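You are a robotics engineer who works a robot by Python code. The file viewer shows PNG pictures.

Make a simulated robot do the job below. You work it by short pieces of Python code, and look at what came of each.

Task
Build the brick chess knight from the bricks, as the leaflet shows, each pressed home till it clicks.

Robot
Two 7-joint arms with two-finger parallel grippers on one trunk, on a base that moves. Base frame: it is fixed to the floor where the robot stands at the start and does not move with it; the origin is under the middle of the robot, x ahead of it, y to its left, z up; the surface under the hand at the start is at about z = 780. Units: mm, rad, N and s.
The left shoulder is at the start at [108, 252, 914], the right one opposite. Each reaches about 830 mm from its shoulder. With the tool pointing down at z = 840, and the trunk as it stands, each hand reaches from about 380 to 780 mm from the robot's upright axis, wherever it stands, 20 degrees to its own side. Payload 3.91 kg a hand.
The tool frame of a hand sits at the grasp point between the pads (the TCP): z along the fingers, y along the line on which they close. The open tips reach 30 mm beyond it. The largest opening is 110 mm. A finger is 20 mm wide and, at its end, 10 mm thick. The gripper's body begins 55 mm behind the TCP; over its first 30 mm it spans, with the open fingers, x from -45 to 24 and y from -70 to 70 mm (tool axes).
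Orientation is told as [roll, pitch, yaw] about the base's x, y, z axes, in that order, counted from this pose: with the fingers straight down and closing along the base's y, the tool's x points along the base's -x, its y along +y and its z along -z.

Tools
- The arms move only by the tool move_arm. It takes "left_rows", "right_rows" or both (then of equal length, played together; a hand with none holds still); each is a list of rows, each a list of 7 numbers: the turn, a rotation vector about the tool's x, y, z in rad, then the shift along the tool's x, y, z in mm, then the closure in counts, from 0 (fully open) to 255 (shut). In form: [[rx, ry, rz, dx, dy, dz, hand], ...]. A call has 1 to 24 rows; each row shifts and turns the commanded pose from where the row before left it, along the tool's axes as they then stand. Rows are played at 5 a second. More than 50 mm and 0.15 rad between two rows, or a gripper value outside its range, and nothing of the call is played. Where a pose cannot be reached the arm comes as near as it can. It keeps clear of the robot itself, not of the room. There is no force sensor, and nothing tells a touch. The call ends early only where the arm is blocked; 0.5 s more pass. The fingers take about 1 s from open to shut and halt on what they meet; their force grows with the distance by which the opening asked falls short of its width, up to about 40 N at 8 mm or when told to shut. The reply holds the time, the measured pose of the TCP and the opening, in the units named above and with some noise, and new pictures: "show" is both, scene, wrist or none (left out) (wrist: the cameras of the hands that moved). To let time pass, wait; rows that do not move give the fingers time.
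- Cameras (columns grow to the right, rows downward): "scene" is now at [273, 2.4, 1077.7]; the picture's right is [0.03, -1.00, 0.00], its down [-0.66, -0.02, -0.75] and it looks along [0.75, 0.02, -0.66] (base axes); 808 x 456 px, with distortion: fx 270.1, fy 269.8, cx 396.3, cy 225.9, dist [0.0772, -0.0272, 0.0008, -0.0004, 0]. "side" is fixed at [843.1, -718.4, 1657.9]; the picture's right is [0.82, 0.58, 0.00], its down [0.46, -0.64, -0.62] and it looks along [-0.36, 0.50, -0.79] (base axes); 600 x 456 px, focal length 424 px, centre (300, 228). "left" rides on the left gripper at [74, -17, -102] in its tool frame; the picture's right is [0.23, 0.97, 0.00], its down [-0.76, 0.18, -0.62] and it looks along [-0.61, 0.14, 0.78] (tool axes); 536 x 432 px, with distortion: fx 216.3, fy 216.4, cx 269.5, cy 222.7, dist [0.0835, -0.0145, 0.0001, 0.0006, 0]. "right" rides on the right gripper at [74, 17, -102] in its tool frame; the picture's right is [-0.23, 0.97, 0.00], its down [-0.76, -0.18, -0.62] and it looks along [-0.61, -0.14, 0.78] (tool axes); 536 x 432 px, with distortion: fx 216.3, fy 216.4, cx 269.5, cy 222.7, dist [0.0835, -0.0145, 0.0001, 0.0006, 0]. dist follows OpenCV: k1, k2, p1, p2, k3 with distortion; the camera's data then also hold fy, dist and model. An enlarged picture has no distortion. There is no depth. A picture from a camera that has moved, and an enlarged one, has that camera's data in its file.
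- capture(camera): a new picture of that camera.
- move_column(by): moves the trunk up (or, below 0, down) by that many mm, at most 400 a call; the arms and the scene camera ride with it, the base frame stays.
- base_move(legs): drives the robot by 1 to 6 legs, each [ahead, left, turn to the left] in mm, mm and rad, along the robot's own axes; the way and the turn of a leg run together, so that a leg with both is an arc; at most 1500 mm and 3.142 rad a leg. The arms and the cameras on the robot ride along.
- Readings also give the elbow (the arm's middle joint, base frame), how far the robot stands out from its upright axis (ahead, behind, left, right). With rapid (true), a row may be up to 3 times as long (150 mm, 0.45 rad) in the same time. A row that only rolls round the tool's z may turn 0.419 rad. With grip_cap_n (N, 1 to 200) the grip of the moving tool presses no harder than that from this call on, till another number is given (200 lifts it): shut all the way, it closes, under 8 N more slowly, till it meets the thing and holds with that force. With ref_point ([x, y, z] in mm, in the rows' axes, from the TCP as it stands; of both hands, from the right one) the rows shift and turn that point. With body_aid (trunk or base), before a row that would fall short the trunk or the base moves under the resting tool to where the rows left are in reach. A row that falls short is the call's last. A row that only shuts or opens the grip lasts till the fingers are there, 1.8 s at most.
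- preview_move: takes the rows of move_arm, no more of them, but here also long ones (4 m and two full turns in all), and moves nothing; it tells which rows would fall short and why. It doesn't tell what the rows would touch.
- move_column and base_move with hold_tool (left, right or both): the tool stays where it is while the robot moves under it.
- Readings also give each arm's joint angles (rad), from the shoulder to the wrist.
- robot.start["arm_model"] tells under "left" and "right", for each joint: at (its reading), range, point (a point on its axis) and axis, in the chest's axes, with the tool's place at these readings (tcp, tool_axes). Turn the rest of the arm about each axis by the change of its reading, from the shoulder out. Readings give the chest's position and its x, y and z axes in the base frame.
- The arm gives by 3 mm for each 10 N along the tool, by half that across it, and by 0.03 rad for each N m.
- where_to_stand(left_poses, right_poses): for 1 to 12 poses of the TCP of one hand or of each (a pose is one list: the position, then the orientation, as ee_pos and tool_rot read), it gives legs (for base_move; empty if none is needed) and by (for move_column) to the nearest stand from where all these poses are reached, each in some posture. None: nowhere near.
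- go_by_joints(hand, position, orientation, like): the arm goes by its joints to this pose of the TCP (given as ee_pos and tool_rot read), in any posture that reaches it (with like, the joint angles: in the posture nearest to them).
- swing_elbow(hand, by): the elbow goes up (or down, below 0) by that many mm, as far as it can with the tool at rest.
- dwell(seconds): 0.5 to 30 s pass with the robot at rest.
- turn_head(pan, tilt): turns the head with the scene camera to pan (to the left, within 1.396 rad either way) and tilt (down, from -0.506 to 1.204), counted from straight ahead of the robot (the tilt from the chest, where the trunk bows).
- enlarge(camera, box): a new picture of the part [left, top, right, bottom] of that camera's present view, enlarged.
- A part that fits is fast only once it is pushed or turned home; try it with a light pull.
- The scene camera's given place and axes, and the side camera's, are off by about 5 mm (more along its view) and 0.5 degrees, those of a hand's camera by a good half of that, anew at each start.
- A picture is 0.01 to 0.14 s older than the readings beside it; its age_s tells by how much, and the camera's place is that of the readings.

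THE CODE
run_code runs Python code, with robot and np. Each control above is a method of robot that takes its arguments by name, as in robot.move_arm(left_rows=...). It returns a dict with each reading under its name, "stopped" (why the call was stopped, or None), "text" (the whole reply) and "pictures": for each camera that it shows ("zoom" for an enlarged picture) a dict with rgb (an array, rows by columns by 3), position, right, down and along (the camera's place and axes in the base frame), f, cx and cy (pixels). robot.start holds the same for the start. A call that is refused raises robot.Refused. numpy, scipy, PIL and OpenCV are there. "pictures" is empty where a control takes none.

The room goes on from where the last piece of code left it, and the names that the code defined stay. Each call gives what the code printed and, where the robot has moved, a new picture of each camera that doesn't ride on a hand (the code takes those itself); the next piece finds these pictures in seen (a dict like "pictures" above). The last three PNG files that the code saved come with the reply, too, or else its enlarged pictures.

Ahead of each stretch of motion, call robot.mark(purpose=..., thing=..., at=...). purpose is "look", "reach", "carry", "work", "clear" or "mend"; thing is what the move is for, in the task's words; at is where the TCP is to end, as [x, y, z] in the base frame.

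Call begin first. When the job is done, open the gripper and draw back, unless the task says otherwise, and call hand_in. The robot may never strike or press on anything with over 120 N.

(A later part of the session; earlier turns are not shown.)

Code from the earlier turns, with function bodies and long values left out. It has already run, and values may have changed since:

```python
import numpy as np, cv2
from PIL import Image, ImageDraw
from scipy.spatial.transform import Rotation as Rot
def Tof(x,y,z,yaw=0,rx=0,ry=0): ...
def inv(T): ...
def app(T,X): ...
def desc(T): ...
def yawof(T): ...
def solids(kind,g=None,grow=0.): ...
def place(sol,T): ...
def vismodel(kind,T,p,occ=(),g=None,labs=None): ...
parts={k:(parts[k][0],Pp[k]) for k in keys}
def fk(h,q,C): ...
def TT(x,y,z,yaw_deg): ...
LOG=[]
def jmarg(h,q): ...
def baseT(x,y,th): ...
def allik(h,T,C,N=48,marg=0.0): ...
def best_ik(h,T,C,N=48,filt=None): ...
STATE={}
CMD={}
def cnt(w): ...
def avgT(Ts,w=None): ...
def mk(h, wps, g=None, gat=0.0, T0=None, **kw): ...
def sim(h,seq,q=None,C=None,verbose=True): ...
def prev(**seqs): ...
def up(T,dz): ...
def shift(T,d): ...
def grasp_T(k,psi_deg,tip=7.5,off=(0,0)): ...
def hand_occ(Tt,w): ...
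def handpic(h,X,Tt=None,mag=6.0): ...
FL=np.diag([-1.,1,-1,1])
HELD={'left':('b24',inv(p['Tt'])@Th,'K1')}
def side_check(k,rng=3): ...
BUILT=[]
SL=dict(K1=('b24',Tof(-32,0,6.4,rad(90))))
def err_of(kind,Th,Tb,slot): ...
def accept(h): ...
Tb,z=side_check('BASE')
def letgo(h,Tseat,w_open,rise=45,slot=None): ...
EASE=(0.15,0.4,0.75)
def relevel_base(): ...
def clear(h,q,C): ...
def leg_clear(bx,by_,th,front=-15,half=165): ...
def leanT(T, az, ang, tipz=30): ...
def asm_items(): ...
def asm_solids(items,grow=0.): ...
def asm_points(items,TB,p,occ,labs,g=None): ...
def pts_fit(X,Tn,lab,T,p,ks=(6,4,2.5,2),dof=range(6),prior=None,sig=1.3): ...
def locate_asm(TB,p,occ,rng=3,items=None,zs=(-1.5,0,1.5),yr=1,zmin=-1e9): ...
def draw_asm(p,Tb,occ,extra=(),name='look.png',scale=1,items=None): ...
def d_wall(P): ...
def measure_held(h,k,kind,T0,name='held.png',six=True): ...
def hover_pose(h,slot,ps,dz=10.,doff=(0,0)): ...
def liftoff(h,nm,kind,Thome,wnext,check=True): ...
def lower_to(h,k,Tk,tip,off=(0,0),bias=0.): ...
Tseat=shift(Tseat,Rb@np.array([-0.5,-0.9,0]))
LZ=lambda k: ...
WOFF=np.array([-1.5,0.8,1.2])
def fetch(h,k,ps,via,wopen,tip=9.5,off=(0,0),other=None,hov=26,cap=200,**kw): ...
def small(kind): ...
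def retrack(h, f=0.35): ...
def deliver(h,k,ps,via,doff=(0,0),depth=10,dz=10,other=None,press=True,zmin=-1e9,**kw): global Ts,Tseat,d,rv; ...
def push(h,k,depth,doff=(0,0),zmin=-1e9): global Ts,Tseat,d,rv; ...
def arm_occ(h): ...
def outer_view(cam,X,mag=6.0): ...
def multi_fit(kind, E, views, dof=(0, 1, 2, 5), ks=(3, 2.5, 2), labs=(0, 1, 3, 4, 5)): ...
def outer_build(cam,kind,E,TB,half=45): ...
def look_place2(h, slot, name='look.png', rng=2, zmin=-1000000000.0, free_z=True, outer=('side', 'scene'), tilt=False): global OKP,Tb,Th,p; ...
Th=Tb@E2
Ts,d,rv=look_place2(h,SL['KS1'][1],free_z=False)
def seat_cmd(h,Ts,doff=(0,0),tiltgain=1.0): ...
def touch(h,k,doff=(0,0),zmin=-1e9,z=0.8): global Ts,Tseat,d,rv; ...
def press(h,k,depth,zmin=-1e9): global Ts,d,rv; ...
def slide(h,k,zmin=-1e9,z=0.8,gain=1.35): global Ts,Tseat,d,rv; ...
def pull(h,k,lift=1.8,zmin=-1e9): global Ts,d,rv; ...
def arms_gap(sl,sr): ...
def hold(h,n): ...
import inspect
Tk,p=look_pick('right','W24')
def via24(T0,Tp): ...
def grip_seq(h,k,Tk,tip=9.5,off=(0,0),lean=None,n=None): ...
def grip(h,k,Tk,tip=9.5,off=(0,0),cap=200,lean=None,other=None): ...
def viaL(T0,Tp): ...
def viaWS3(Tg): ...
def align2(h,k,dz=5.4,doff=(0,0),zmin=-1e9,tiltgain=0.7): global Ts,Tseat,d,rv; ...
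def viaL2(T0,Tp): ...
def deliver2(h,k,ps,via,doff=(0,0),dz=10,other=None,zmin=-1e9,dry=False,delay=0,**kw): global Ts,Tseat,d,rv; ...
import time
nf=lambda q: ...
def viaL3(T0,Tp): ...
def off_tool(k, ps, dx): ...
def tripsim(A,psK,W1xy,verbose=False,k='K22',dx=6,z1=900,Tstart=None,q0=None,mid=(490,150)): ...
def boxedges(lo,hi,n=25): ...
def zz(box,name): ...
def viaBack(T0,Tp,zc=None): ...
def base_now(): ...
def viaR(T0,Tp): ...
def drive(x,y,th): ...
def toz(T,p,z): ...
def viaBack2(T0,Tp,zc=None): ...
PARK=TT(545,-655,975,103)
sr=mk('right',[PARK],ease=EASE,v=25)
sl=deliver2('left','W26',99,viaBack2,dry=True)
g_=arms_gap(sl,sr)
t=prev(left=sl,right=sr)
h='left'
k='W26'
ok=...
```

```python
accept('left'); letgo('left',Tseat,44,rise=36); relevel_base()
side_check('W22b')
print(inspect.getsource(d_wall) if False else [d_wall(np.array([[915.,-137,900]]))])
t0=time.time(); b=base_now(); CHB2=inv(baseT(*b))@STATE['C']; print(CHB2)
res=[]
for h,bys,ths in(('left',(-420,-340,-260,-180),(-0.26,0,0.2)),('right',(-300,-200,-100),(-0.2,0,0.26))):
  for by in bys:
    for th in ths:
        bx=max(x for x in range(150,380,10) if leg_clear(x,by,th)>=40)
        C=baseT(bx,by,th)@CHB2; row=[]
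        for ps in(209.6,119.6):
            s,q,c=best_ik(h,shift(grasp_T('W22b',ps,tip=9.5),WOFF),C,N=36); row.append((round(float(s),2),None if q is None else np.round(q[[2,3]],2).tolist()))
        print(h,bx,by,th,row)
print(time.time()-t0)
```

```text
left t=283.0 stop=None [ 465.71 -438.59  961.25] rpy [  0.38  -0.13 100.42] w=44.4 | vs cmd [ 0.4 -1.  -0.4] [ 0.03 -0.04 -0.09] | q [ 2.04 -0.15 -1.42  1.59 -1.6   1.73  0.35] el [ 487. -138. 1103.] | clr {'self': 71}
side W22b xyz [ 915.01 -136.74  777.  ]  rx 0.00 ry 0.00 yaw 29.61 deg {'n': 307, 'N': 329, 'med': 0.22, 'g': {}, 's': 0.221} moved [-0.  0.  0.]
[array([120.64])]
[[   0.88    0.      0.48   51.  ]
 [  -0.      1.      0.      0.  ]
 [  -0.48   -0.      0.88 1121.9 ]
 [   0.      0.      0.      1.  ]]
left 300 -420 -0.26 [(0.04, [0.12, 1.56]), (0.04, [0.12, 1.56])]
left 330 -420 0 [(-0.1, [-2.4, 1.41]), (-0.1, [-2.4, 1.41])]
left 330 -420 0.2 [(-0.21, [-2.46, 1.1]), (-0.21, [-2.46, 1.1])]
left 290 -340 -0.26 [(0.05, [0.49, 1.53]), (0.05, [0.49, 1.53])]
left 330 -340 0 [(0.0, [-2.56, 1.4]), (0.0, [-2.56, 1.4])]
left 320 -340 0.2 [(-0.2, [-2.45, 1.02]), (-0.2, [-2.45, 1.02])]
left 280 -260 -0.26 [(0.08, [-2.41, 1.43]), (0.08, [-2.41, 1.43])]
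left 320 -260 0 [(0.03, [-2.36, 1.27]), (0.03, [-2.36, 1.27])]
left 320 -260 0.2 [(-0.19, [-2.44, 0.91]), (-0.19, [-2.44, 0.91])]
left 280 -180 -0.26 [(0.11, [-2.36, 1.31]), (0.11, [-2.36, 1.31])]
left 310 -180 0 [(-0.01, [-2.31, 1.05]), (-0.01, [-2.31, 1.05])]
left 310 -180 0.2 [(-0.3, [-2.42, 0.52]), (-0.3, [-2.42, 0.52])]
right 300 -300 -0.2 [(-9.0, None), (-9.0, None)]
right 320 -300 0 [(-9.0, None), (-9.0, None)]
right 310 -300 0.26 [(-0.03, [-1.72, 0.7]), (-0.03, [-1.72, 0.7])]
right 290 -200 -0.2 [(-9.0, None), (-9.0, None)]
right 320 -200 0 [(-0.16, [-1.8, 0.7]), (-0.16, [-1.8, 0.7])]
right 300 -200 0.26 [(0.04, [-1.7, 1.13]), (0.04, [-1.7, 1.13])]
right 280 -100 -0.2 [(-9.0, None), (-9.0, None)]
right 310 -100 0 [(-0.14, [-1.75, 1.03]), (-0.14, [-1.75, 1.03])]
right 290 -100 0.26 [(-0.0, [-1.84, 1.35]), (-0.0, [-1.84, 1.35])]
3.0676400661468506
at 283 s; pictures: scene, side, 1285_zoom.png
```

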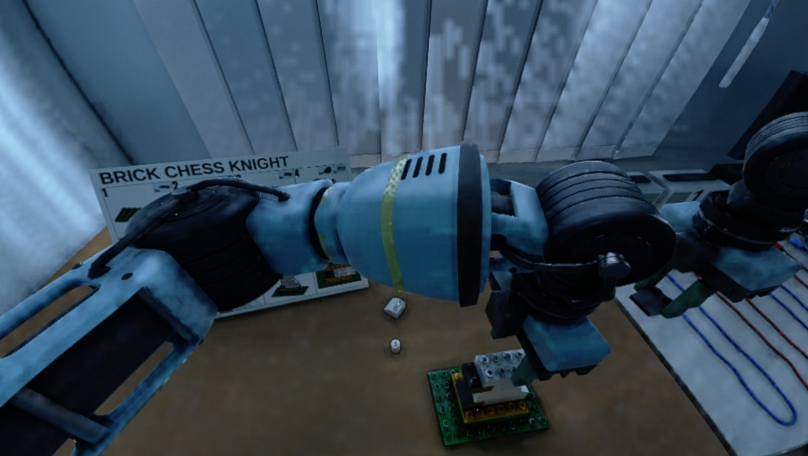

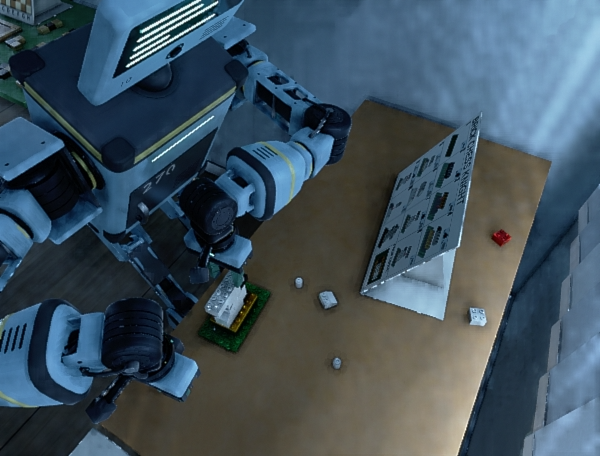

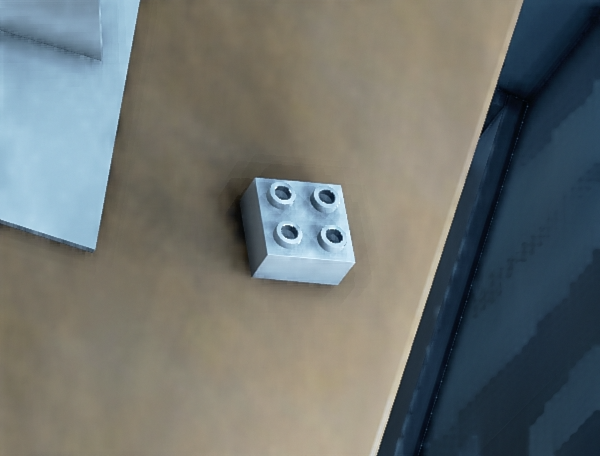

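```python
t0=time.time()
for th in(-0.7,-0.55,-0.4,-0.26):
    for by in(-260,-180,-100,-20):
        bx=max(x for x in range(100,380,5) if leg_clear(x,by,th)>=40)
        C=baseT(bx,by,th)@CHB2; row=[]
        for ln in(0,3,5):
            T=leanT(shift(grasp_T('W22b',209.6,tip=9.5),WOFF),29.6,ln)
            b_=(-99,None,None)
            for q in allik('left',T,C,72):
                if q[2]>-1 or jmarg('left',q).min()<0.06: continue
                c=clear('left',q,C); s=min(c['leaf'],c['wall']+5,c['self'])
                if s>b_[0]: b_=(s,q,c)
            row.append((int(b_[0]),None if b_[1] is None else np.round(b_[1][[0,1,2,3]],2).tolist(),None if b_[1] is None else (int(b_[2]['leaf']),int(b_[2]['wall']))))
        print(bx,by,th,row)
print(time.time()-t0)
for L in LOG:
    if abs(L['left_ee_pos'][0]-900)<120 and L['left_ee_pos'][1]<150: print(L['t'],L['left_ee_pos'],L['left_joint angles'],L['left_elbow'],L['robot x, y, heading'])
```

```text
230 -260 -0.7 [(-2, [2.43, 1.36, -2.31, 1.64], (-2, 25)), (6, [2.54, 1.33, -2.46, 1.59], (6, 18)), (9, [2.48, 1.33, -2.4, 1.56], (9, 14))]
225 -180 -0.7 [(12, [2.42, 1.12, -2.38, 1.57], (12, 25)), (19, [2.47, 1.08, -2.48, 1.52], (19, 18)), (19, [2.45, 1.09, -2.44, 1.49], (23, 14))]
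220 -100 -0.7 [(17, [2.42, 0.83, -2.5, 1.43], (17, 25)), (23, [2.4, 0.85, -2.47, 1.39], (24, 18)), (19, [2.38, 0.85, -2.45, 1.36], (28, 14))]
210 -20 -0.7 [(14, [2.28, 0.64, -2.35, 1.18], (14, 25)), (20, [2.3, 0.62, -2.42, 1.14], (20, 18)), (19, [2.32, 0.59, -2.5, 1.11], (24, 14))]
250 -260 -0.55 [(7, [2.45, 1.06, -2.43, 1.61], (7, 25)), (12, [2.41, 1.07, -2.38, 1.56], (12, 18)), (18, [2.46, 1.04, -2.48, 1.53], (18, 14))]
240 -180 -0.55 [(14, [2.4, 0.82, -2.43, 1.48], (14, 25)), (20, [2.38, 0.83, -2.4, 1.44], (20, 18)), (19, [2.41, 0.8, -2.49, 1.41], (25, 14))]
235 -100 -0.55 [(15, [2.35, 0.59, -2.43, 1.31], (15, 25)), (22, [2.36, 0.56, -2.5, 1.27], (22, 18)), (19, [2.35, 0.57, -2.49, 1.24], (26, 14))]
230 -20 -0.55 [(10, [2.26, 0.36, -2.42, 1.05], (10, 25)), (15, [2.24, 0.37, -2.4, 1.0], (15, 18)), (19, [2.23, 0.37, -2.38, 0.97], (19, 14))]
270 -260 -0.4 [(11, [2.44, 0.78, -2.48, 1.55], (11, 25)), (17, [2.41, 0.79, -2.45, 1.5], (17, 18)), (19, [2.39, 0.8, -2.43, 1.47], (20, 14))]
260 -180 -0.4 [(13, [2.39, 0.54, -2.48, 1.4], (13, 25)), (20, [2.37, 0.56, -2.46, 1.36], (20, 18)), (19, [2.35, 0.56, -2.44, 1.33], (24, 14))]
255 -100 -0.4 [(12, [2.26, 0.39, -2.31, 1.2], (12, 25)), (18, [2.31, 0.33, -2.47, 1.15], (18, 18)), (19, [2.3, 0.34, -2.45, 1.12], (21, 14))]
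250 -20 -0.4 [(2, [2.23, 0.09, -2.47, 0.87], (2, 25)), (7, [2.13, 0.17, -2.2, 0.82], (7, 18)), (10, [2.14, 0.15, -2.27, 0.78], (10, 14))]
285 -260 -0.26 [(9, [2.37, 0.57, -2.42, 1.45], (9, 25)), (16, [2.39, 0.53, -2.49, 1.41], (16, 18)), (19, [2.38, 0.54, -2.47, 1.37], (20, 14))]
280 -180 -0.26 [(11, [2.35, 0.34, -2.45, 1.31], (11, 25)), (18, [2.33, 0.35, -2.43, 1.26], (18, 18)), (19, [2.35, 0.32, -2.5, 1.23], (21, 14))]
275 -100 -0.26 [(7, [2.26, 0.15, -2.38, 1.07], (7, 25)), (12, [2.27, 0.12, -2.44, 1.03], (12, 18)), (15, [2.25, 0.13, -2.43, 0.99], (15, 14))]
265 -20 -0.26 [(-12, [2.1, -0.1, -2.28, 0.6], (-12, 25)), (-10, [2.1, -0.14, -2.42, 0.51], (-10, 18)), (-12, [2.07, -0.17, -2.49, 0.43], (-12, 14))]
6.7882981300354
80.2 [803.8, -65.0, 1119.0] [2.499, 0.796, -1.545, 1.676, -1.164, 1.857, 1.548] [679.1, 199.4, 1212.3] [271.5, -175.9, -0.256]
81.7 [803.6, -65.0, 1119.3] [2.892, 0.721, -2.107, 1.674, -0.922, 1.585, 1.388] [641.2, 193.0, 1294.1] [271.7, -175.7, -0.256]
84.2 [905.7, -66.3, 852.0] [2.255, 0.635, -2.091, 1.37, -1.258, 1.223, 1.213] [717.9, 149.6, 1144.3] [271.7, -175.7, -0.256]
85.7 [906.9, -66.7, 810.8] [2.21, 0.604, -2.136, 1.321, -1.244, 1.157, 1.196] [725.3, 139.9, 1127.7] [271.7, -175.7, -0.256]
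86.4 [907.0, -66.3, 811.1] [2.208, 0.602, -2.136, 1.321, -1.246, 1.155, 1.197] [725.0, 139.0, 1127.8] [271.7, -175.7, -0.256]
89.0 [821.4, -81.4, 1116.1] [2.752, 0.691, -1.955, 1.576, -0.988, 1.66, 1.407] [664.3, 177.0, 1267.5] [271.7, -175.7, -0.256]
at 283 s; pictures: none, as the robot has not moved
```

```python
def swing_sim(h,q,C,by):
    F,P,A=fk(h,q,C); z0=P[3][2]; c=[(np.abs(qq-q).max(),qq,fk(h,qq,C)[1][3][2]-z0) for qq in allik(h,F,C,360,marg=0.03)]
    c=[x for x in c if x[0]<1.2 and x[2]<=by and x[1][2]<=q[2]+0.02 and x[1][2]>-2.5]
    return max(c,key=lambda x:x[2])[1:]
BH=baseT(*base_now())
def tripB(B,ln=4,by=90,zt=1112,short=25,verbose=True):
    DB=baseT(*B)@inv(BH); CB=DB@STATE['C']; Tg=leanT(shift(grasp_T('W22b',209.6,tip=9.5),WOFF),29.6,ln)
    W=shift(Tg,[-short*0.966,-short*0.26,0]); W[2,3]=zt; PRE=inv(DB)@W; T0=CMD['left']
    M=avgT([T0,PRE],[0.75,0.25]); M[:3,3]=[520,-290,1000]; M2=avgT([T0,PRE],[0.35,0.65]); M2[:3,3]=[585,-130,1095]
    sl=mk('left',[M,M2,PRE],g=cnt(46),rad=70,ease=EASE); Q=sim('left',sl,verbose=False)
    w=lambda L:{kk:int(min(c[kk] for c in L)) for kk in('leaf','wall','self')}
    c1=w([clear('left',q,STATE['C']) for q in Q]); j1=min(jmarg('left',q).min() for q in Q)
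    Hb=base_now(); c2=w([clear('left',Q[-1],baseT(*(np.array(Hb)*(1-f)+np.array(B)*f))@inv(BH)@STATE['C']) for f in np.linspace(0,1,9)])
    q,dz=swing_sim('left',Q[-1],CB,by)
    s2=mk('left',[up(Tg,230),up(Tg,26)],T0=W,rad=40,ease=EASE); Q2=sim('left',s2+[(Tg,0)],q=q,C=CB,verbose=False)
    c3=w([clear('left',q_,CB) for q_ in Q2])
    print(B,ln,'pre',np.round(PRE[:3,3]),c1,'jm %.2f'%j1,c2,'swing %d'%dz,np.round(q[:3],2),c3,np.round(Q2[-1][:4],2),'leg',int(leg_clear(*B)))
    return sl,s2,Tg,W,Q,Q2
for B in[(272,-190,-0.26),(258,-190,-0.4),(240,-170,-0.55),(250,-150,-0.45)]:
    for ln in(4,):
        for zt in(1112,):
            tripB(B,ln,by=120,zt=zt)
```

```text
(272, -190, -0.26) 4 pre [ 682. -101. 1112.] {'leaf': 126, 'wall': 258, 'self': 72} jm 0.04 {'leaf': 81, 'wall': 40, 'self': 208} swing 119 [ 2.77  0.4  -2.26] {'leaf': 15, 'wall': 16, 'self': 168} [ 2.3   0.38 -2.39  1.22] leg 51
(258, -190, -0.4) 4 pre [ 660.  -16. 1112.] {'leaf': 125, 'wall': 275, 'self': 72} jm 0.01 {'leaf': 72, 'wall': 40, 'self': 248} swing 117 [ 2.82  0.62 -2.25] {'leaf': 20, 'wall': 16, 'self': 230} [ 2.33  0.62 -2.37  1.35] leg 46
(240, -170, -0.55) 4 pre [ 637.   58. 1112.] {'leaf': 125, 'wall': 226, 'self': 72} jm 0.01 {'leaf': 71, 'wall': 40, 'self': 275} swing 119 [ 2.93  0.76 -2.38] {'leaf': 24, 'wall': 16, 'self': 262} [ 2.4   0.77 -2.48  1.41] leg 44
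(250, -150, -0.45) 4 pre [ 670.  -21. 1112.] {'leaf': 125, 'wall': 275, 'self': 72} jm 0.02 {'leaf': 74, 'wall': 40, 'self': 243} swing 118 [ 2.81  0.58 -2.27] {'leaf': 22, 'wall': 16, 'self': 220} [ 2.32  0.58 -2.39  1.3 ] leg 45
at 283 s; pictures: none, as the robot has not moved
```

```python
BB=(258,-190,-0.4)
sl,s2,TgB,WB,Q,Q2=tripB(BB,4,by=120,zt=1106); print([tuple(np.round(t[:3,3]).astype(int).tolist()) for t,g in sl]); print(np.round(np.array(Q)[::3],2))
def viaR(T0,Tp):
    B=up(Tp,22); M=avgT([T0,Tp],[0.5,0.5]); M[2,3]=B[2,3]+1
    return [M,B]
THING='black slope brick'
sr=deliver2('right','KS2',99,viaR,dry=True,delay=5); g_=arms_gap(sl,sr); t=prev(left=sl,right=sr)
```

```text
(258, -190, -0.4) 4 pre [ 660.  -16. 1106.] {'leaf': 120, 'wall': 273, 'self': 72} jm 0.02 {'leaf': 68, 'wall': 40, 'self': 249} swing 117 [ 2.81  0.63 -2.24] {'leaf': 19, 'wall': 16, 'self': 232} [ 2.32  0.62 -2.35  1.35] leg 46
[(467, -432, 962), (473, -416, 967), (484, -386, 975), (499, -347, 985), (514, -307, 998), (524, -281, 1009), (530, -267, 1016), (536, -252, 1023), (541, -237, 1031), (548, -222, 1040), (554, -207, 1049), (560, -192, 1058), (566, -177, 1067), (572, -163, 1074), (579, -150, 1080), (585, -136, 1086), (601, -108, 1094), (619, -79, 1100), (637, -52, 1103), (650, -31, 1105), (658, -20, 1106), (660, -16, 1106)]
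[[ 2.03 -0.13 -1.41  1.61 -1.6   1.74  0.36]
 [ 2.05  0.12 -1.35  1.78 -1.54  1.79  0.46]
 [ 2.08  0.33 -1.29  1.84 -1.47  1.84  0.65]
 [ 2.12  0.44 -1.26  1.82 -1.41  1.88  0.94]
 [ 2.16  0.54 -1.24  1.78 -1.36  1.91  1.22]
 [ 2.2   0.62 -1.25  1.71 -1.34  1.93  1.5 ]
 [ 2.24  0.71 -1.27  1.48 -1.4   1.98  1.58]
 [ 2.26  0.72 -1.29  1.34 -1.44  1.99  1.6 ]]
 sim right rows 15 err 0.0 jm 0.28 {'leaf': 273, 'wall': 464, 'table': 287, 'self': 63} q [ 2.13  0.6  -1.51  2.24  1.66 -1.62 -0.11] el [ 455. -721. 1129.]
[(545, -655, 975), (545, -655, 975), (545, -655, 975), (545, -655, 975), (545, -655, 975), (543, -649, 975), (538, -634, 976), (528, -605, 976), (514, -566, 977), (501, -527, 978), (488, -488, 978), (474, -449, 977), (464, -421, 973), (462, -413, 961), (462, -413, 955)]
 sim left rows 22 err 0.0 jm 0.02 {'leaf': 120, 'wall': 273, 'table': 267, 'self': 72} q [ 2.26  0.72 -1.29  1.34 -1.44  1.99  1.6 ] el [ 429.  142. 1169.]
 sim right rows 15 err 0.0 jm 0.28 {'leaf': 273, 'wall': 464, 'table': 287, 'self': 63} q [ 2.13  0.6  -1.51  2.24  1.66 -1.62 -0.11] el [ 455. -721. 1129.]
 arms gap 85
 preview: every row is in reach
at 283 s; pictures: scene, side
```

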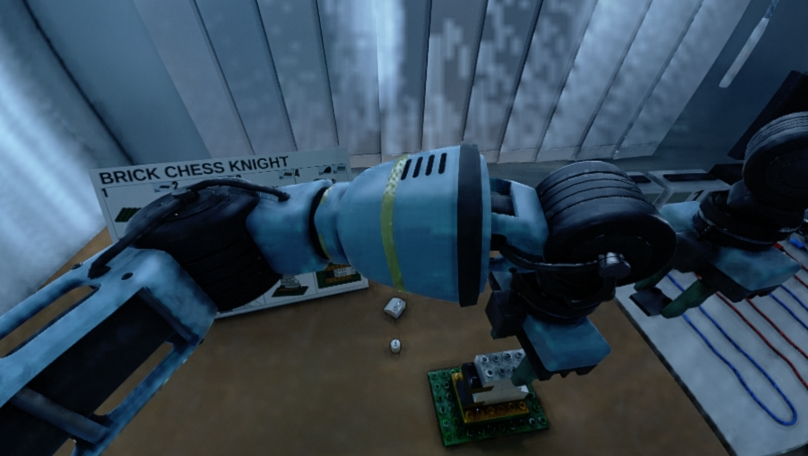

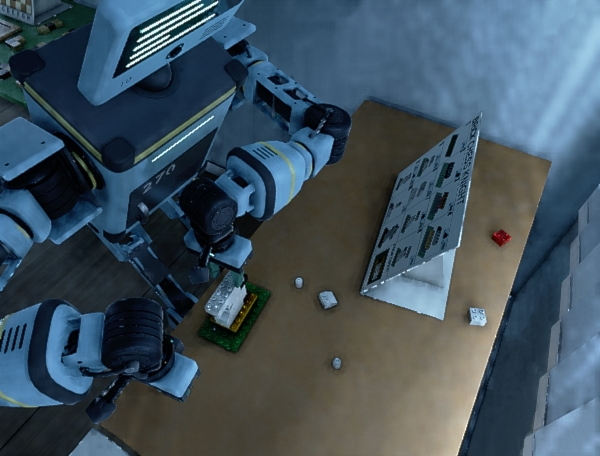

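```python
ok=deliver2('right','KS2',99,viaR,delay=5,other={'left':sl},zmin=-1e9); print(ok)
```

```text
sim right rows 15 err 0.0 jm 0.28 {'leaf': 273, 'wall': 464, 'table': 287, 'self': 63} q [ 2.13  0.6  -1.51  2.24  1.66 -1.62 -0.11] el [ 455. -721. 1129.]
right t=287.9 stop=None [ 461.34 -413.4   953.91] rpy [  0.18  -0.04 100.29] w=30.0 | vs cmd [0.7 0.3 1.4] [ 0.1  -0.07  0.06] | q [ 2.14  0.6  -1.51  2.24  1.67 -1.61 -0.11] el [ 454. -719. 1130.] | clr {'self': 69}
left t=287.9 stop=None [ 660.57  -16.16 1107.6 ] rpy [   0.02   -4.2  -127.66] w=46.4 | vs cmd [-0.2  0.3 -1.6] [-0.01 -0.2   0.01] | q [ 2.44  0.73 -1.58  1.33 -1.28  1.86  1.57] el [ 418.  147. 1201.] | clr {}
build xyz [ 465.28 -438.37  778.79]  rx 0.00 ry 0.09 yaw -80.03 deg {'n': 471, 'N': 523, 'med': 0.43, 's': 0.155} | part pts [126, 108, 72] slip [ 0.   -0.2   0.37]
ERR in plate frame [0.66 0.44 8.84] rot deg [ 0.1  -0.03 -0.07]
right t=288.3 stop=None [ 461.72 -412.7   951.8 ] rpy [  0.26  -0.   100.29] w=30.0 | vs cmd [ 0.5 -0.7 -0.2] [0.06 0.02 0.1 ] | q [ 2.14  0.6  -1.52  2.24  1.67 -1.61 -0.11] el [ 452. -719. 1126.] | clr {'self': 72}
build xyz [ 465.53 -438.69  779.95]  rx -0.06 ry 0.08 yaw -80.02 deg {'n': 465, 'N': 525, 'med': 0.42, 's': 0.144} | part pts [134] slip [ 0.    0.25 -0.  ]
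ERR in plate frame [-0.25  0.31  5.57] rot deg [ 0.08 -0.06  0.68]
True
at 288 s; pictures: scene, side, look.png
```

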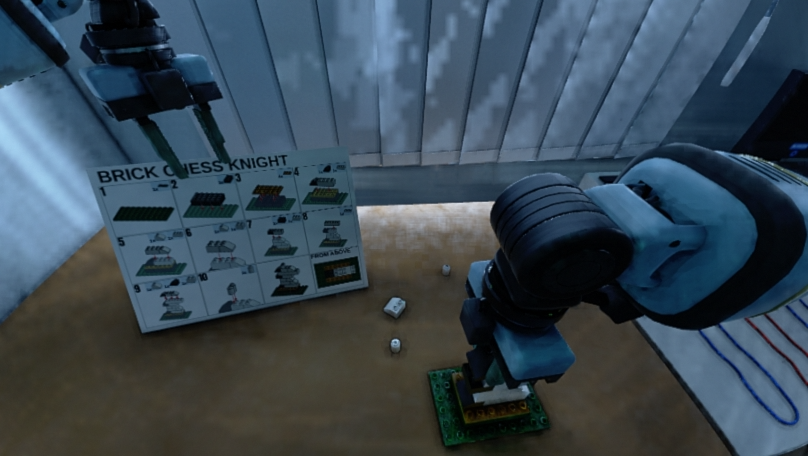

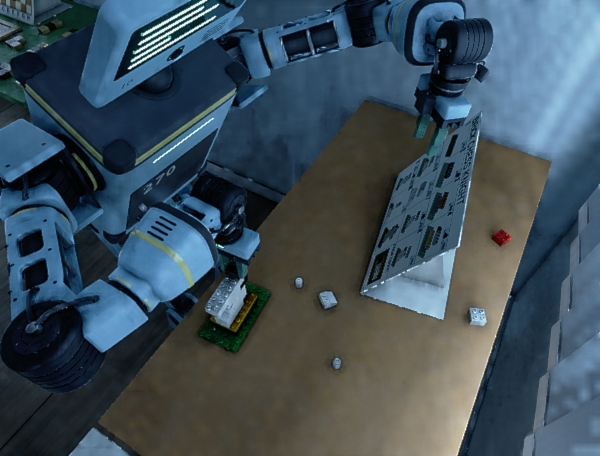

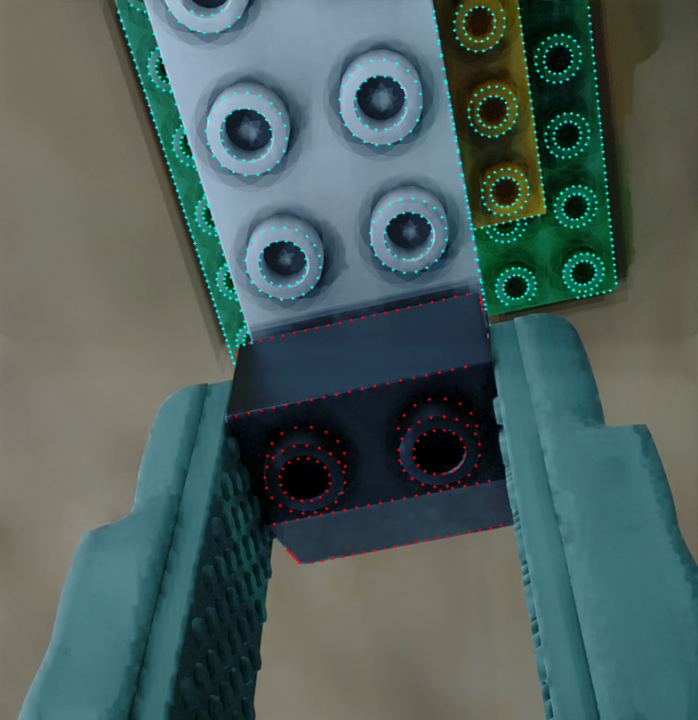

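```python
def regular(h,k,y=0.1,yaw=-0.2):
    # the parallel pads fix the held part's sideways place and angle in the hand
    global Th,Ts,d,rv
    E=inv(p['Tt']@FL)@Th; a=np.degrees(yawof(E)); a0=np.round(a/90)*90+yaw
    print('in tool',desc(E))
    E2=Tof(E[0,3],y,E[2,3],np.radians(a0-a))@np.block([[E[:3,:3],np.zeros((3,1))],[np.zeros((1,3)),np.ones((1,1))]])
    Th=p['Tt']@FL@E2; Ts,d,rv=err_of(HELD[h][0],Th,Tb,SL[k][1]); print('regularised ERR',d,rv)
h='right'; k='KS2'
regular(h,k)
ok=touch(h,k,z=1.3); print('touch',ok); regular(h,k)
```

```text
in tool xyz [  5.81   0.09 -38.33]  rx -0.28 ry -0.02 yaw 0.36 deg
regularised ERR [-0.25  0.3   5.57] [ 0.08 -0.06  0.12]
right t=289.4 stop=None [ 461.32 -413.09  949.32] rpy [  0.58  -0.12 100.2 ] w=30.0 | vs cmd [ 0.5 -0.5 -2. ] [-0.23 -0.08  0.08] | q [ 2.13  0.6  -1.52  2.24  1.67 -1.61 -0.11] el [ 454. -719. 1125.] | clr {'self': 73}
build xyz [ 465.65 -438.59  779.72]  rx 0.05 ry 0.10 yaw -80.06 deg {'n': 453, 'N': 505, 'med': 0.41, 's': 0.153} | part pts [137] slip [0.01 0.   0.  ]
ERR in plate frame [-0.   -0.27  3.33] rot deg [-0.35  0.04  0.47]
touch True
in tool xyz [  5.82   0.1  -38.33]  rx -0.28 ry -0.02 yaw 0.21 deg
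regularised ERR [-0.   -0.27  3.33] [-0.35  0.03  0.06]
at 289 s; pictures: scene, side, look.png
```

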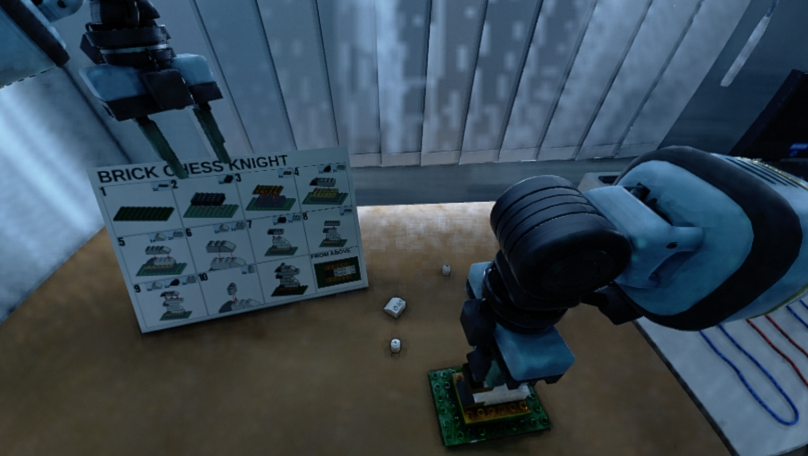

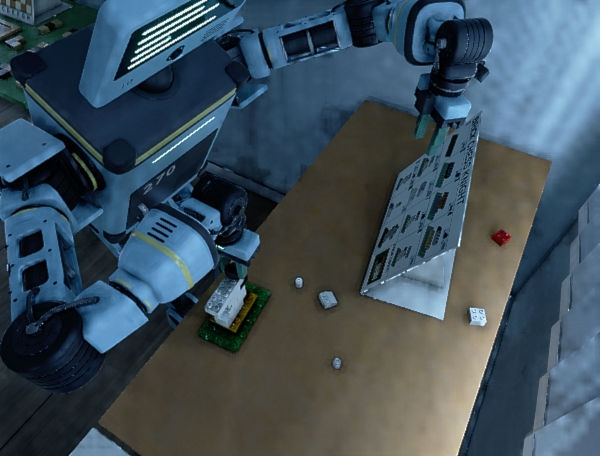

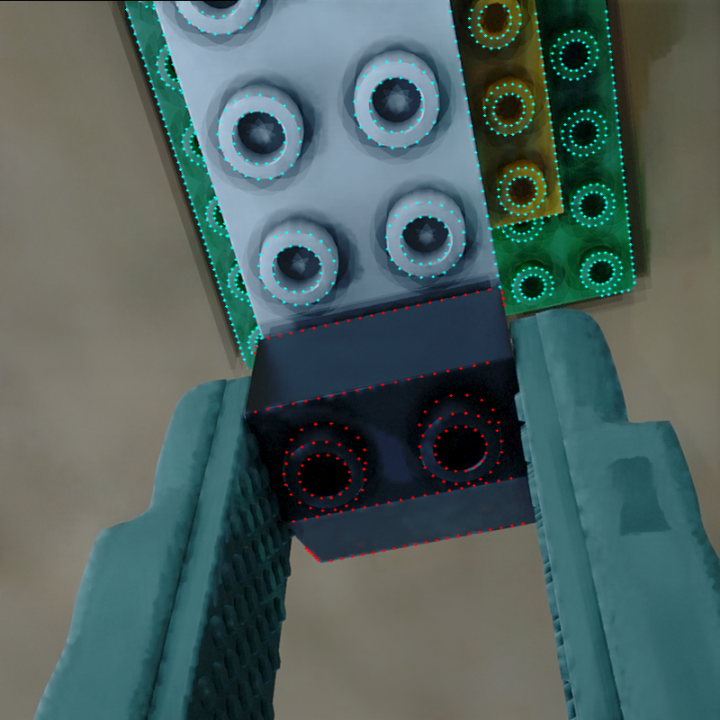

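```python
ok=press(h,k,7); print('press',ok); regular(h,k)
if ok:
    ok=pull(h,k,1.6); print('pull',ok)
```

```text
right t=290.1 stop=None [ 460.8  -413.09  945.09] rpy [  0.42  -0.04 100.18] w=30.0 | vs cmd [ 0.4  0.  -6.1] [-0.07 -0.    0.09] | q [ 2.12  0.6  -1.52  2.24  1.65 -1.61 -0.11] el [ 456. -724. 1124.] | clr {'self': 76}
build xyz [ 464.97 -438.77  778.6 ]  rx -0.05 ry 0.09 yaw -80.06 deg {'n': 399, 'N': 480, 'med': 0.48, 's': 0.137} | part pts [116] slip [ 0.05  0.05 -0.  ]
ERR in plate frame [-0.11 -0.24  0.22] rot deg [-0.09 -0.03  0.19]
press True
in tool xyz [  5.88   0.15 -38.33]  rx -0.28 ry -0.02 yaw -0.05 deg
regularised ERR [-0.11 -0.19  0.22] [-0.09 -0.03  0.04]
right t=291.0 stop=None [ 461.05 -413.87  947.26] rpy [  0.72  -0.15 100.27] w=30.0 | vs cmd [ 1.3 -0.1  0.6] [-0.37 -0.11  0.01] | q [ 2.13  0.6  -1.52  2.24  1.66 -1.61 -0.11] el [ 455. -723. 1123.] | clr {'self': 74}
build xyz [ 464.64 -439.98  780.32]  rx -0.29 ry -0.09 yaw -80.06 deg {'n': 305, 'N': 486, 'med': 0.49, 's': 0.126} | part pts [111] slip [-0.    0.06 -0.  ]
ERR in plate frame [-0.12 -0.36  0.78] rot deg [-0.15  0.26  0.33]
plate rose 1.7, gap change 0.56
pull False
at 291 s; pictures: scene, side, look.png
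```

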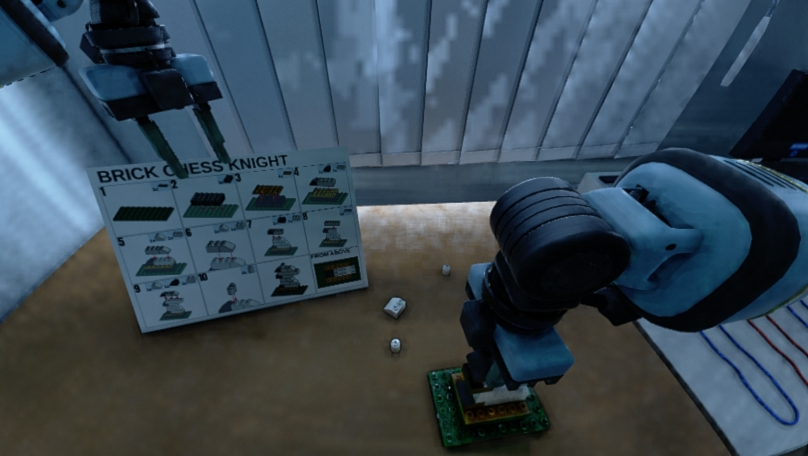

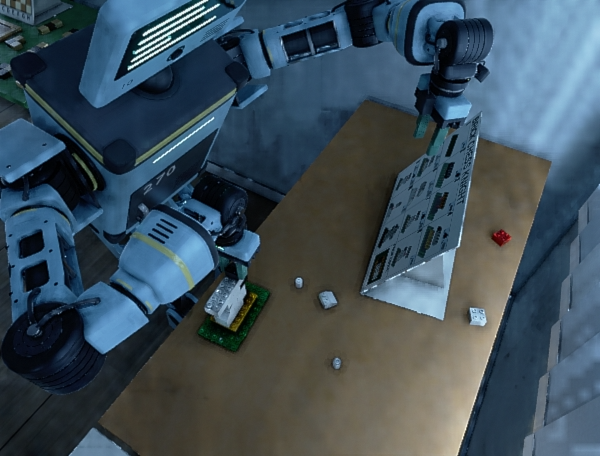

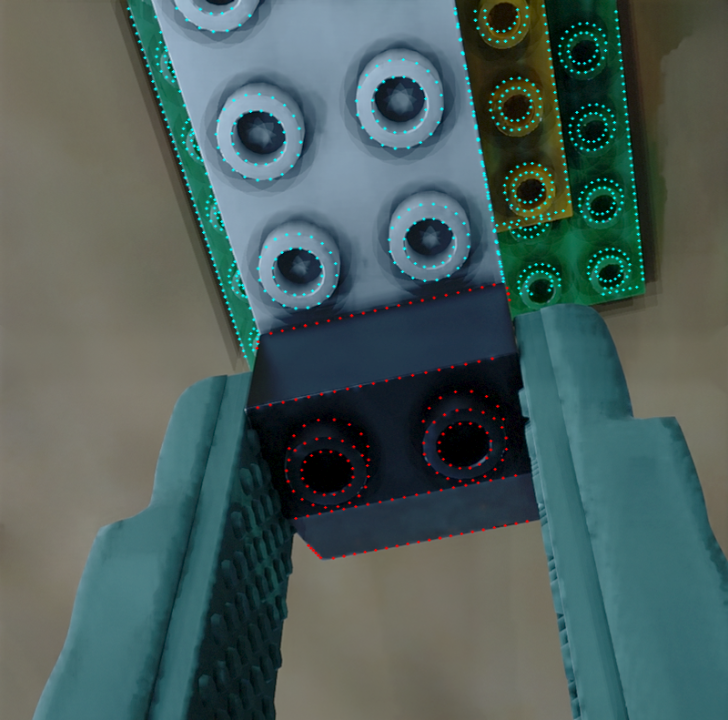

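```python
def fit_layer(p,T0,occ,zlo,zhi,dof=(0,1,2,3,4,5),prior=0.5,labs=(0,1,3)):
    items=asm_items(); T=T0
    for ks in((6,4),(3,2.5,2)):
        X,Tn,lab,j=asm_points(items,T,p,occ,labs); k=(X[:,2]>zlo)&(X[:,2]<zhi)
        T,info=pts_fit(X[k],Tn[k],lab[k],T,p,ks=ks,dof=dof,prior=prior)
    return T,info
h='right'; Tt=STATE[h]; X=app(Tb,[[x,y,z] for x in(-48,64) for y in(-30,30) for z in(127,150)])
p2=handpic(h,X); occ=hand_occ(Tt,p2['w'])+place(solids('slope',grow=1.0),Th)
for nm,lo,hi in(('top',120,200),('low',-1,40),('all',-1,200)):
    T,info=fit_layer(p2,Tb,occ,lo,hi); E=inv(T)@Th; print(nm,desc(T),info,'slope err',np.round(E[:3,3]-SL['KS2'][1][:3,3],2),'top pt',np.round(app(T,[-24,0,127.9])[0],2))
draw_asm(p2,Tb,occ,[('slope',Th)],name='look.png')
z=outer_view('scene',app(Tb,[[x,y,z] for x in(-60,70) for y in(-20,20) for z in(0,150)]),mag=6.0); Image.fromarray(((z['rgb']/255.)**0.55*255).astype(np.uint8)).save('g0.png')
z=outer_view('side',app(Tb,[[x,y,z] for x in(-60,70) for y in(-20,20) for z in(0,150)]),mag=6.0); a=((z['rgb']/255.)**0.55*255).astype(np.uint8); Image.fromarray(a).resize((a.shape[1]*2,a.shape[0]*2),Image.BICUBIC).save('g1.png')
```

```text
top xyz [ 462.27 -439.1   780.45]  rx -1.24 ry 0.47 yaw -79.91 deg {'n': 423, 'N': 466, 'med': 0.49} slope err [-0.08 -0.2   0.37] top pt [ 460.96 -416.02  908.51]
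low xyz [ 464.42 -440.05  780.56]  rx -0.26 ry 0.46 yaw -80.09 deg {'n': 603, 'N': 1028, 'med': 0.38} slope err [-1.37 -0.07  0.23] top pt [ 461.04 -417.31  908.64]
all xyz [ 464.4  -440.16  780.49]  rx -0.38 ry -0.14 yaw -79.98 deg {'n': 1002, 'N': 1565, 'med': 0.56} slope err [-0.13 -0.26  0.64] top pt [ 461.02 -416.06  908.33]
at 291 s; pictures: look.png, g0.png, g1.png
```

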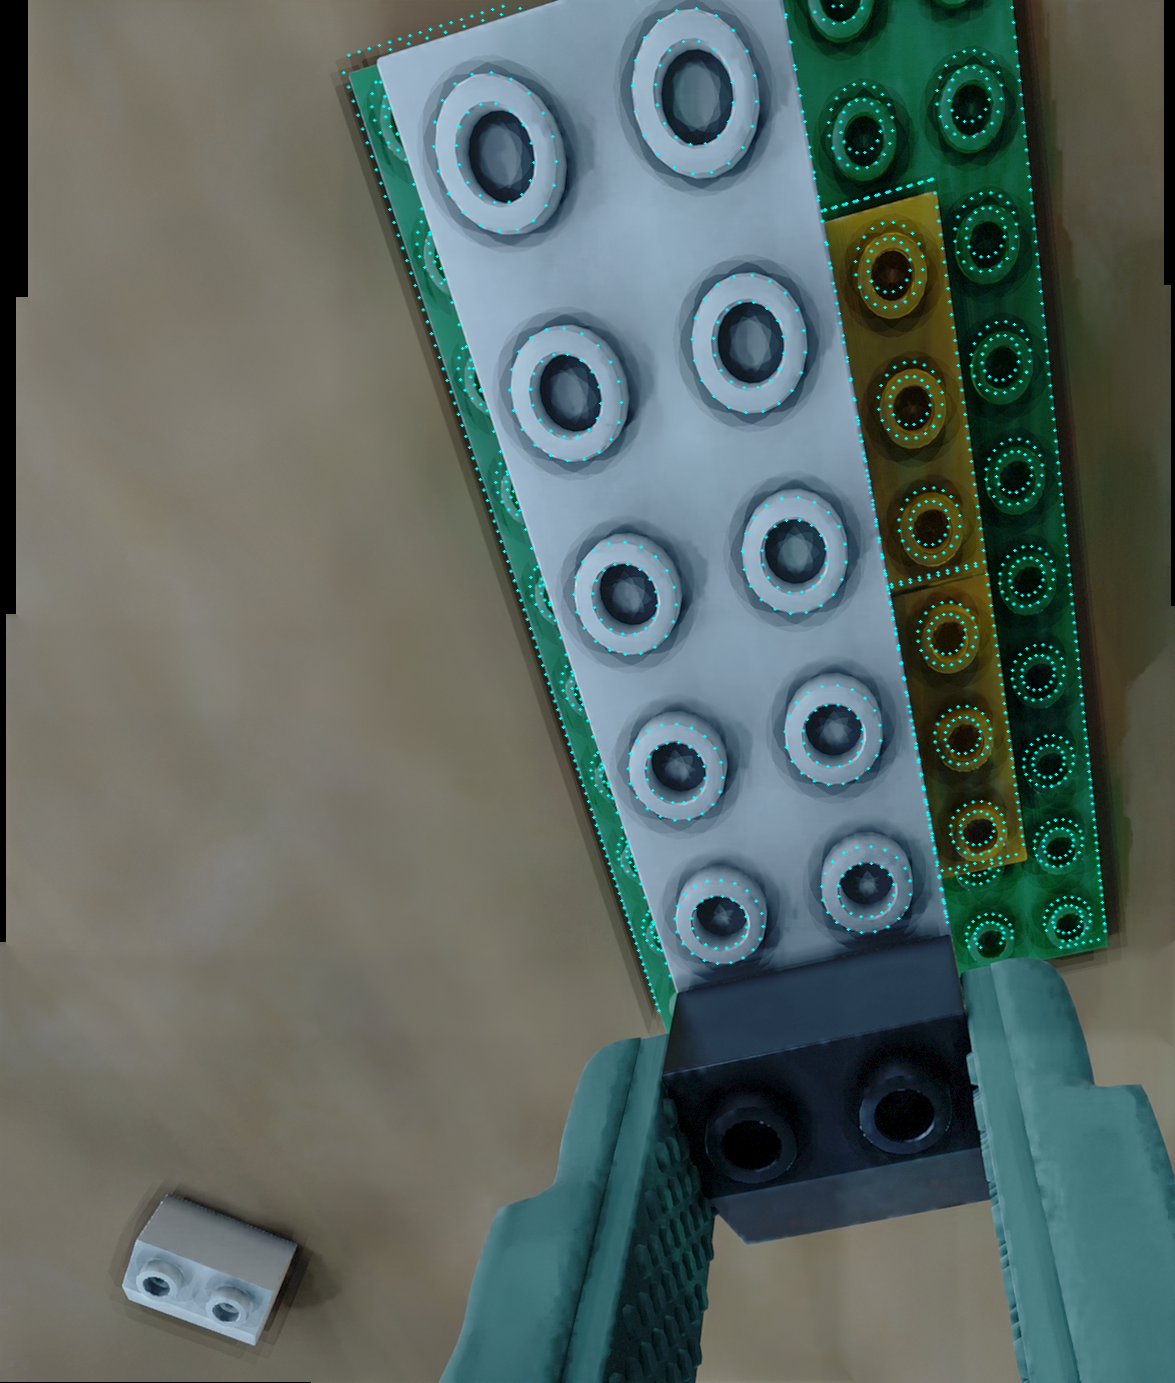

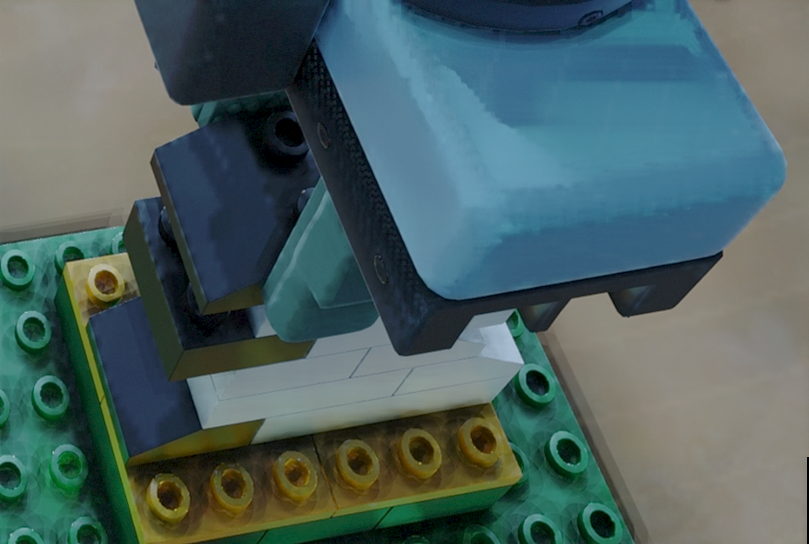

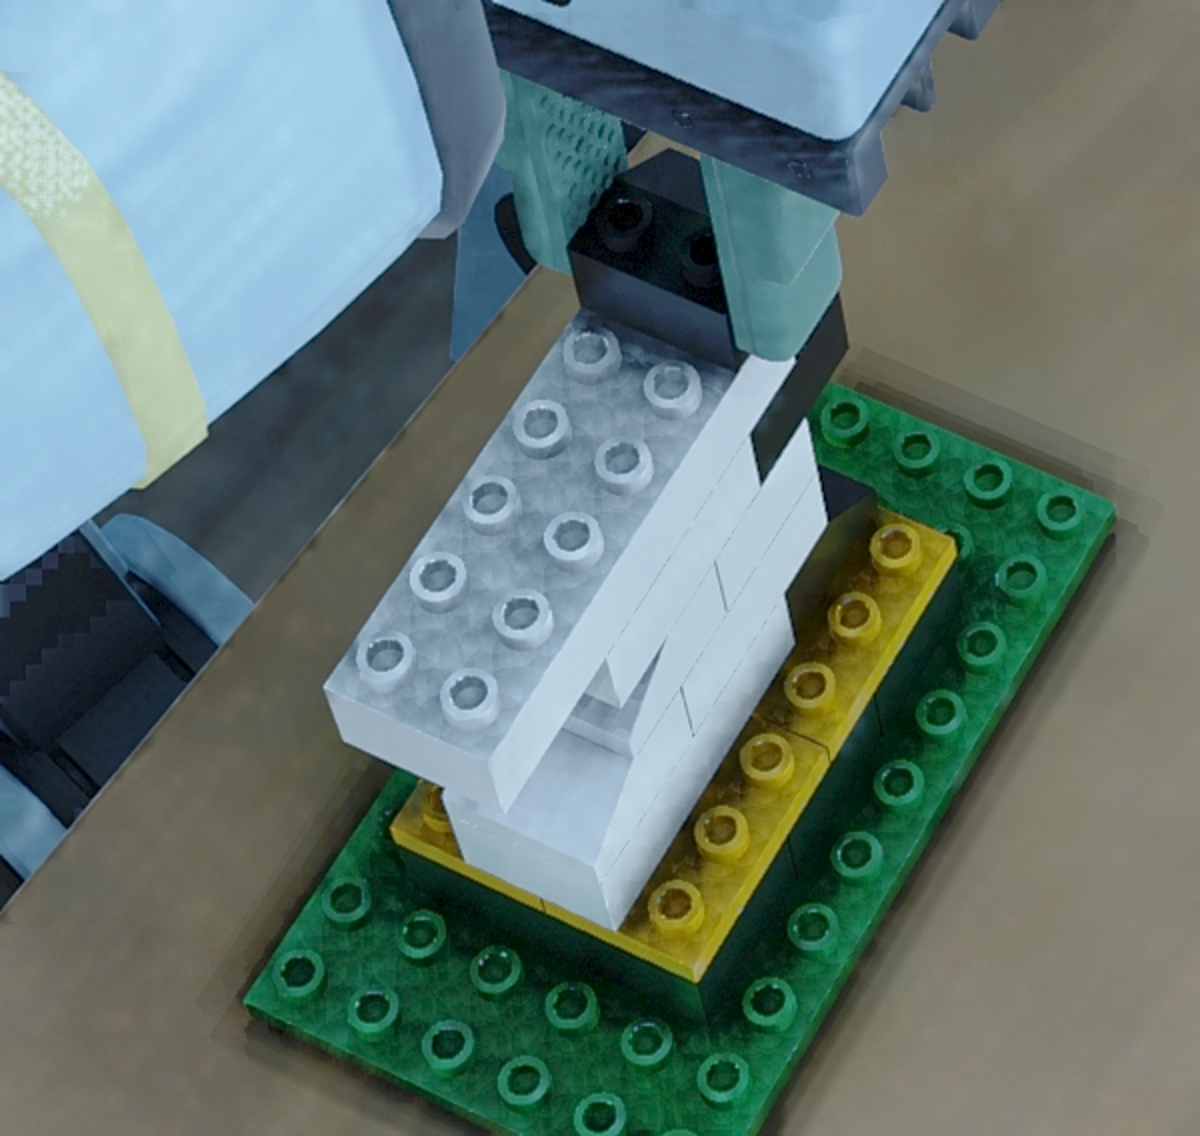

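```python
best=None
for ry in(0.3,0.6,0.9):
    P0=Tof(-24,0,128); R=np.eye(4); R[:3,:3]=Rot.from_rotvec([0,np.radians(ry),0]).as_matrix(); T0=Tb@P0@R@inv(P0)
    T,info=fit_layer(p2,T0,occ,-1,200,prior=0.1); E=inv(T)@Th; print(ry,desc(T),info,'slope err',np.round(E[:3,3]-SL['KS2'][1][:3,3],2),np.round(np.degrees(Rot.from_matrix(E[:3,:3]@SL['KS2'][1][:3,:3].T).as_rotvec()),2), 'corners z',np.round(app(T,[[-80,0,0],[80,0,0]])[:,2],1))
    if best is None or info['n']>best[0]: best=(info['n'],T)
draw_asm(p2,best[1],occ,[('slope',Th)],name='look.png')
```

```text
0.3 xyz [ 464.09 -438.41  780.52]  rx -0.40 ry 0.64 yaw -80.03 deg {'n': 1423, 'N': 1569, 'med': 0.54} slope err [-0.09 -0.31  0.18] [-0.05 -0.47  0.29] corners z [781.4 779.6]
0.6 xyz [ 464.09 -438.4   780.52]  rx -0.40 ry 0.64 yaw -80.02 deg {'n': 1424, 'N': 1573, 'med': 0.54} slope err [-0.09 -0.3   0.18] [-0.04 -0.47  0.29] corners z [781.4 779.6]
0.9 xyz [ 464.09 -438.4   780.52]  rx -0.40 ry 0.64 yaw -80.03 deg {'n': 1423, 'N': 1571, 'med': 0.54} slope err [-0.09 -0.31  0.18] [-0.04 -0.47  0.29] corners z [781.4 779.6]
at 291 s; pictures: look.png
```

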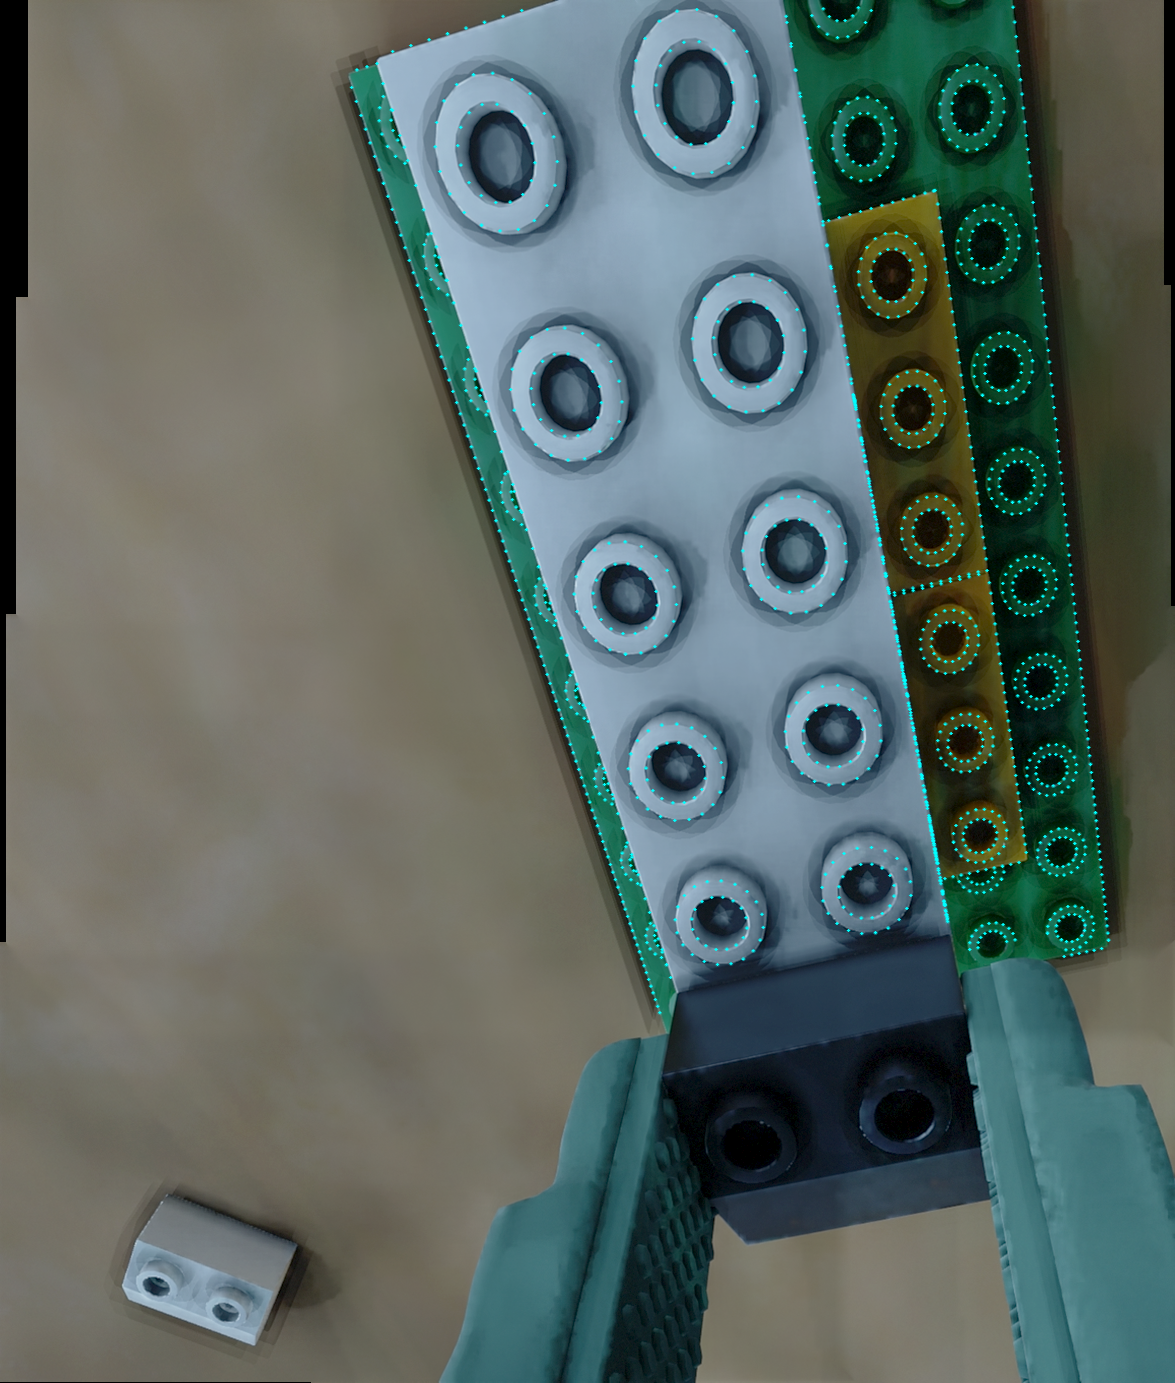

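```python
Tb=best[1]; parts['BASE']=('base',Tb); letgo('right',up(Tseat,-1.5),44,rise=38); relevel_base()
def check_top(h,name='look.png',names=None,half=((-52,68),(-24,24))):
    # all placed parts near the top, each fitted on its own against the whole build
    Tt=STATE[h]; TB=parts['BASE'][1]; zt=max(s[2,3] for _,s,_ in BUILT)
    X=app(TB,[[x,y,z] for x in half[0] for y in half[1] for z in(zt,zt+23)]); p=handpic(h,X); occ=hand_occ(Tt,p['w'])
    T,info=locate_asm(TB,p,occ,rng=3); T,info=fit_layer(p,T,occ,-1,300,prior=0.2); print('build',desc(T),info)
    items=asm_items()
    for i,(kind,s,nm) in enumerate(BUILT):
        if names and nm not in names: continue
        oth=[it for it in items if not np.allclose(it[1],s)]
        oc=occ+place(asm_solids(oth),T); X,Tn,lab,v=vismodel(kind,T@s,p,oc,labs=(0,1,3,4,5))
        if v.sum()<20: continue
        T2,i2=pts_fit(X[v],Tn[v],lab[v],T@s,p,ks=(3,2.5,2),dof=[2],prior=0.0); print(nm,'dz %.2f'%(inv(T)@T2-s)[2,3],i2)
    draw_asm(p,T,occ,[],name); parts['BASE']=('base',T); relevel_base(); return T
T=check_top('right',names=['KS2','W26'])
```

```text
right t=292.7 stop=None [ 461.39 -413.1   982.16] rpy [  0.73  -0.15 100.23] w=44.2 | vs cmd [ 0.6 -0.6  0.2] [-0.38 -0.11  0.04] | q [ 2.19  0.6  -1.47  2.22  1.75 -1.64 -0.12] el [ 454. -720. 1147.] | clr {'self': 55}
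build xyz [ 465.49 -438.65  779.37]  rx -0.10 ry 0.09 yaw -80.10 deg {'n': 1821, 'N': 1985, 'med': 0.42}
W26 dz -0.11 {'n': 444, 'N': 491, 'med': 0.45}
KS2 dz 0.12 {'n': 176, 'N': 227, 'med': 0.74}
at 293 s; pictures: scene, side, look.png
```

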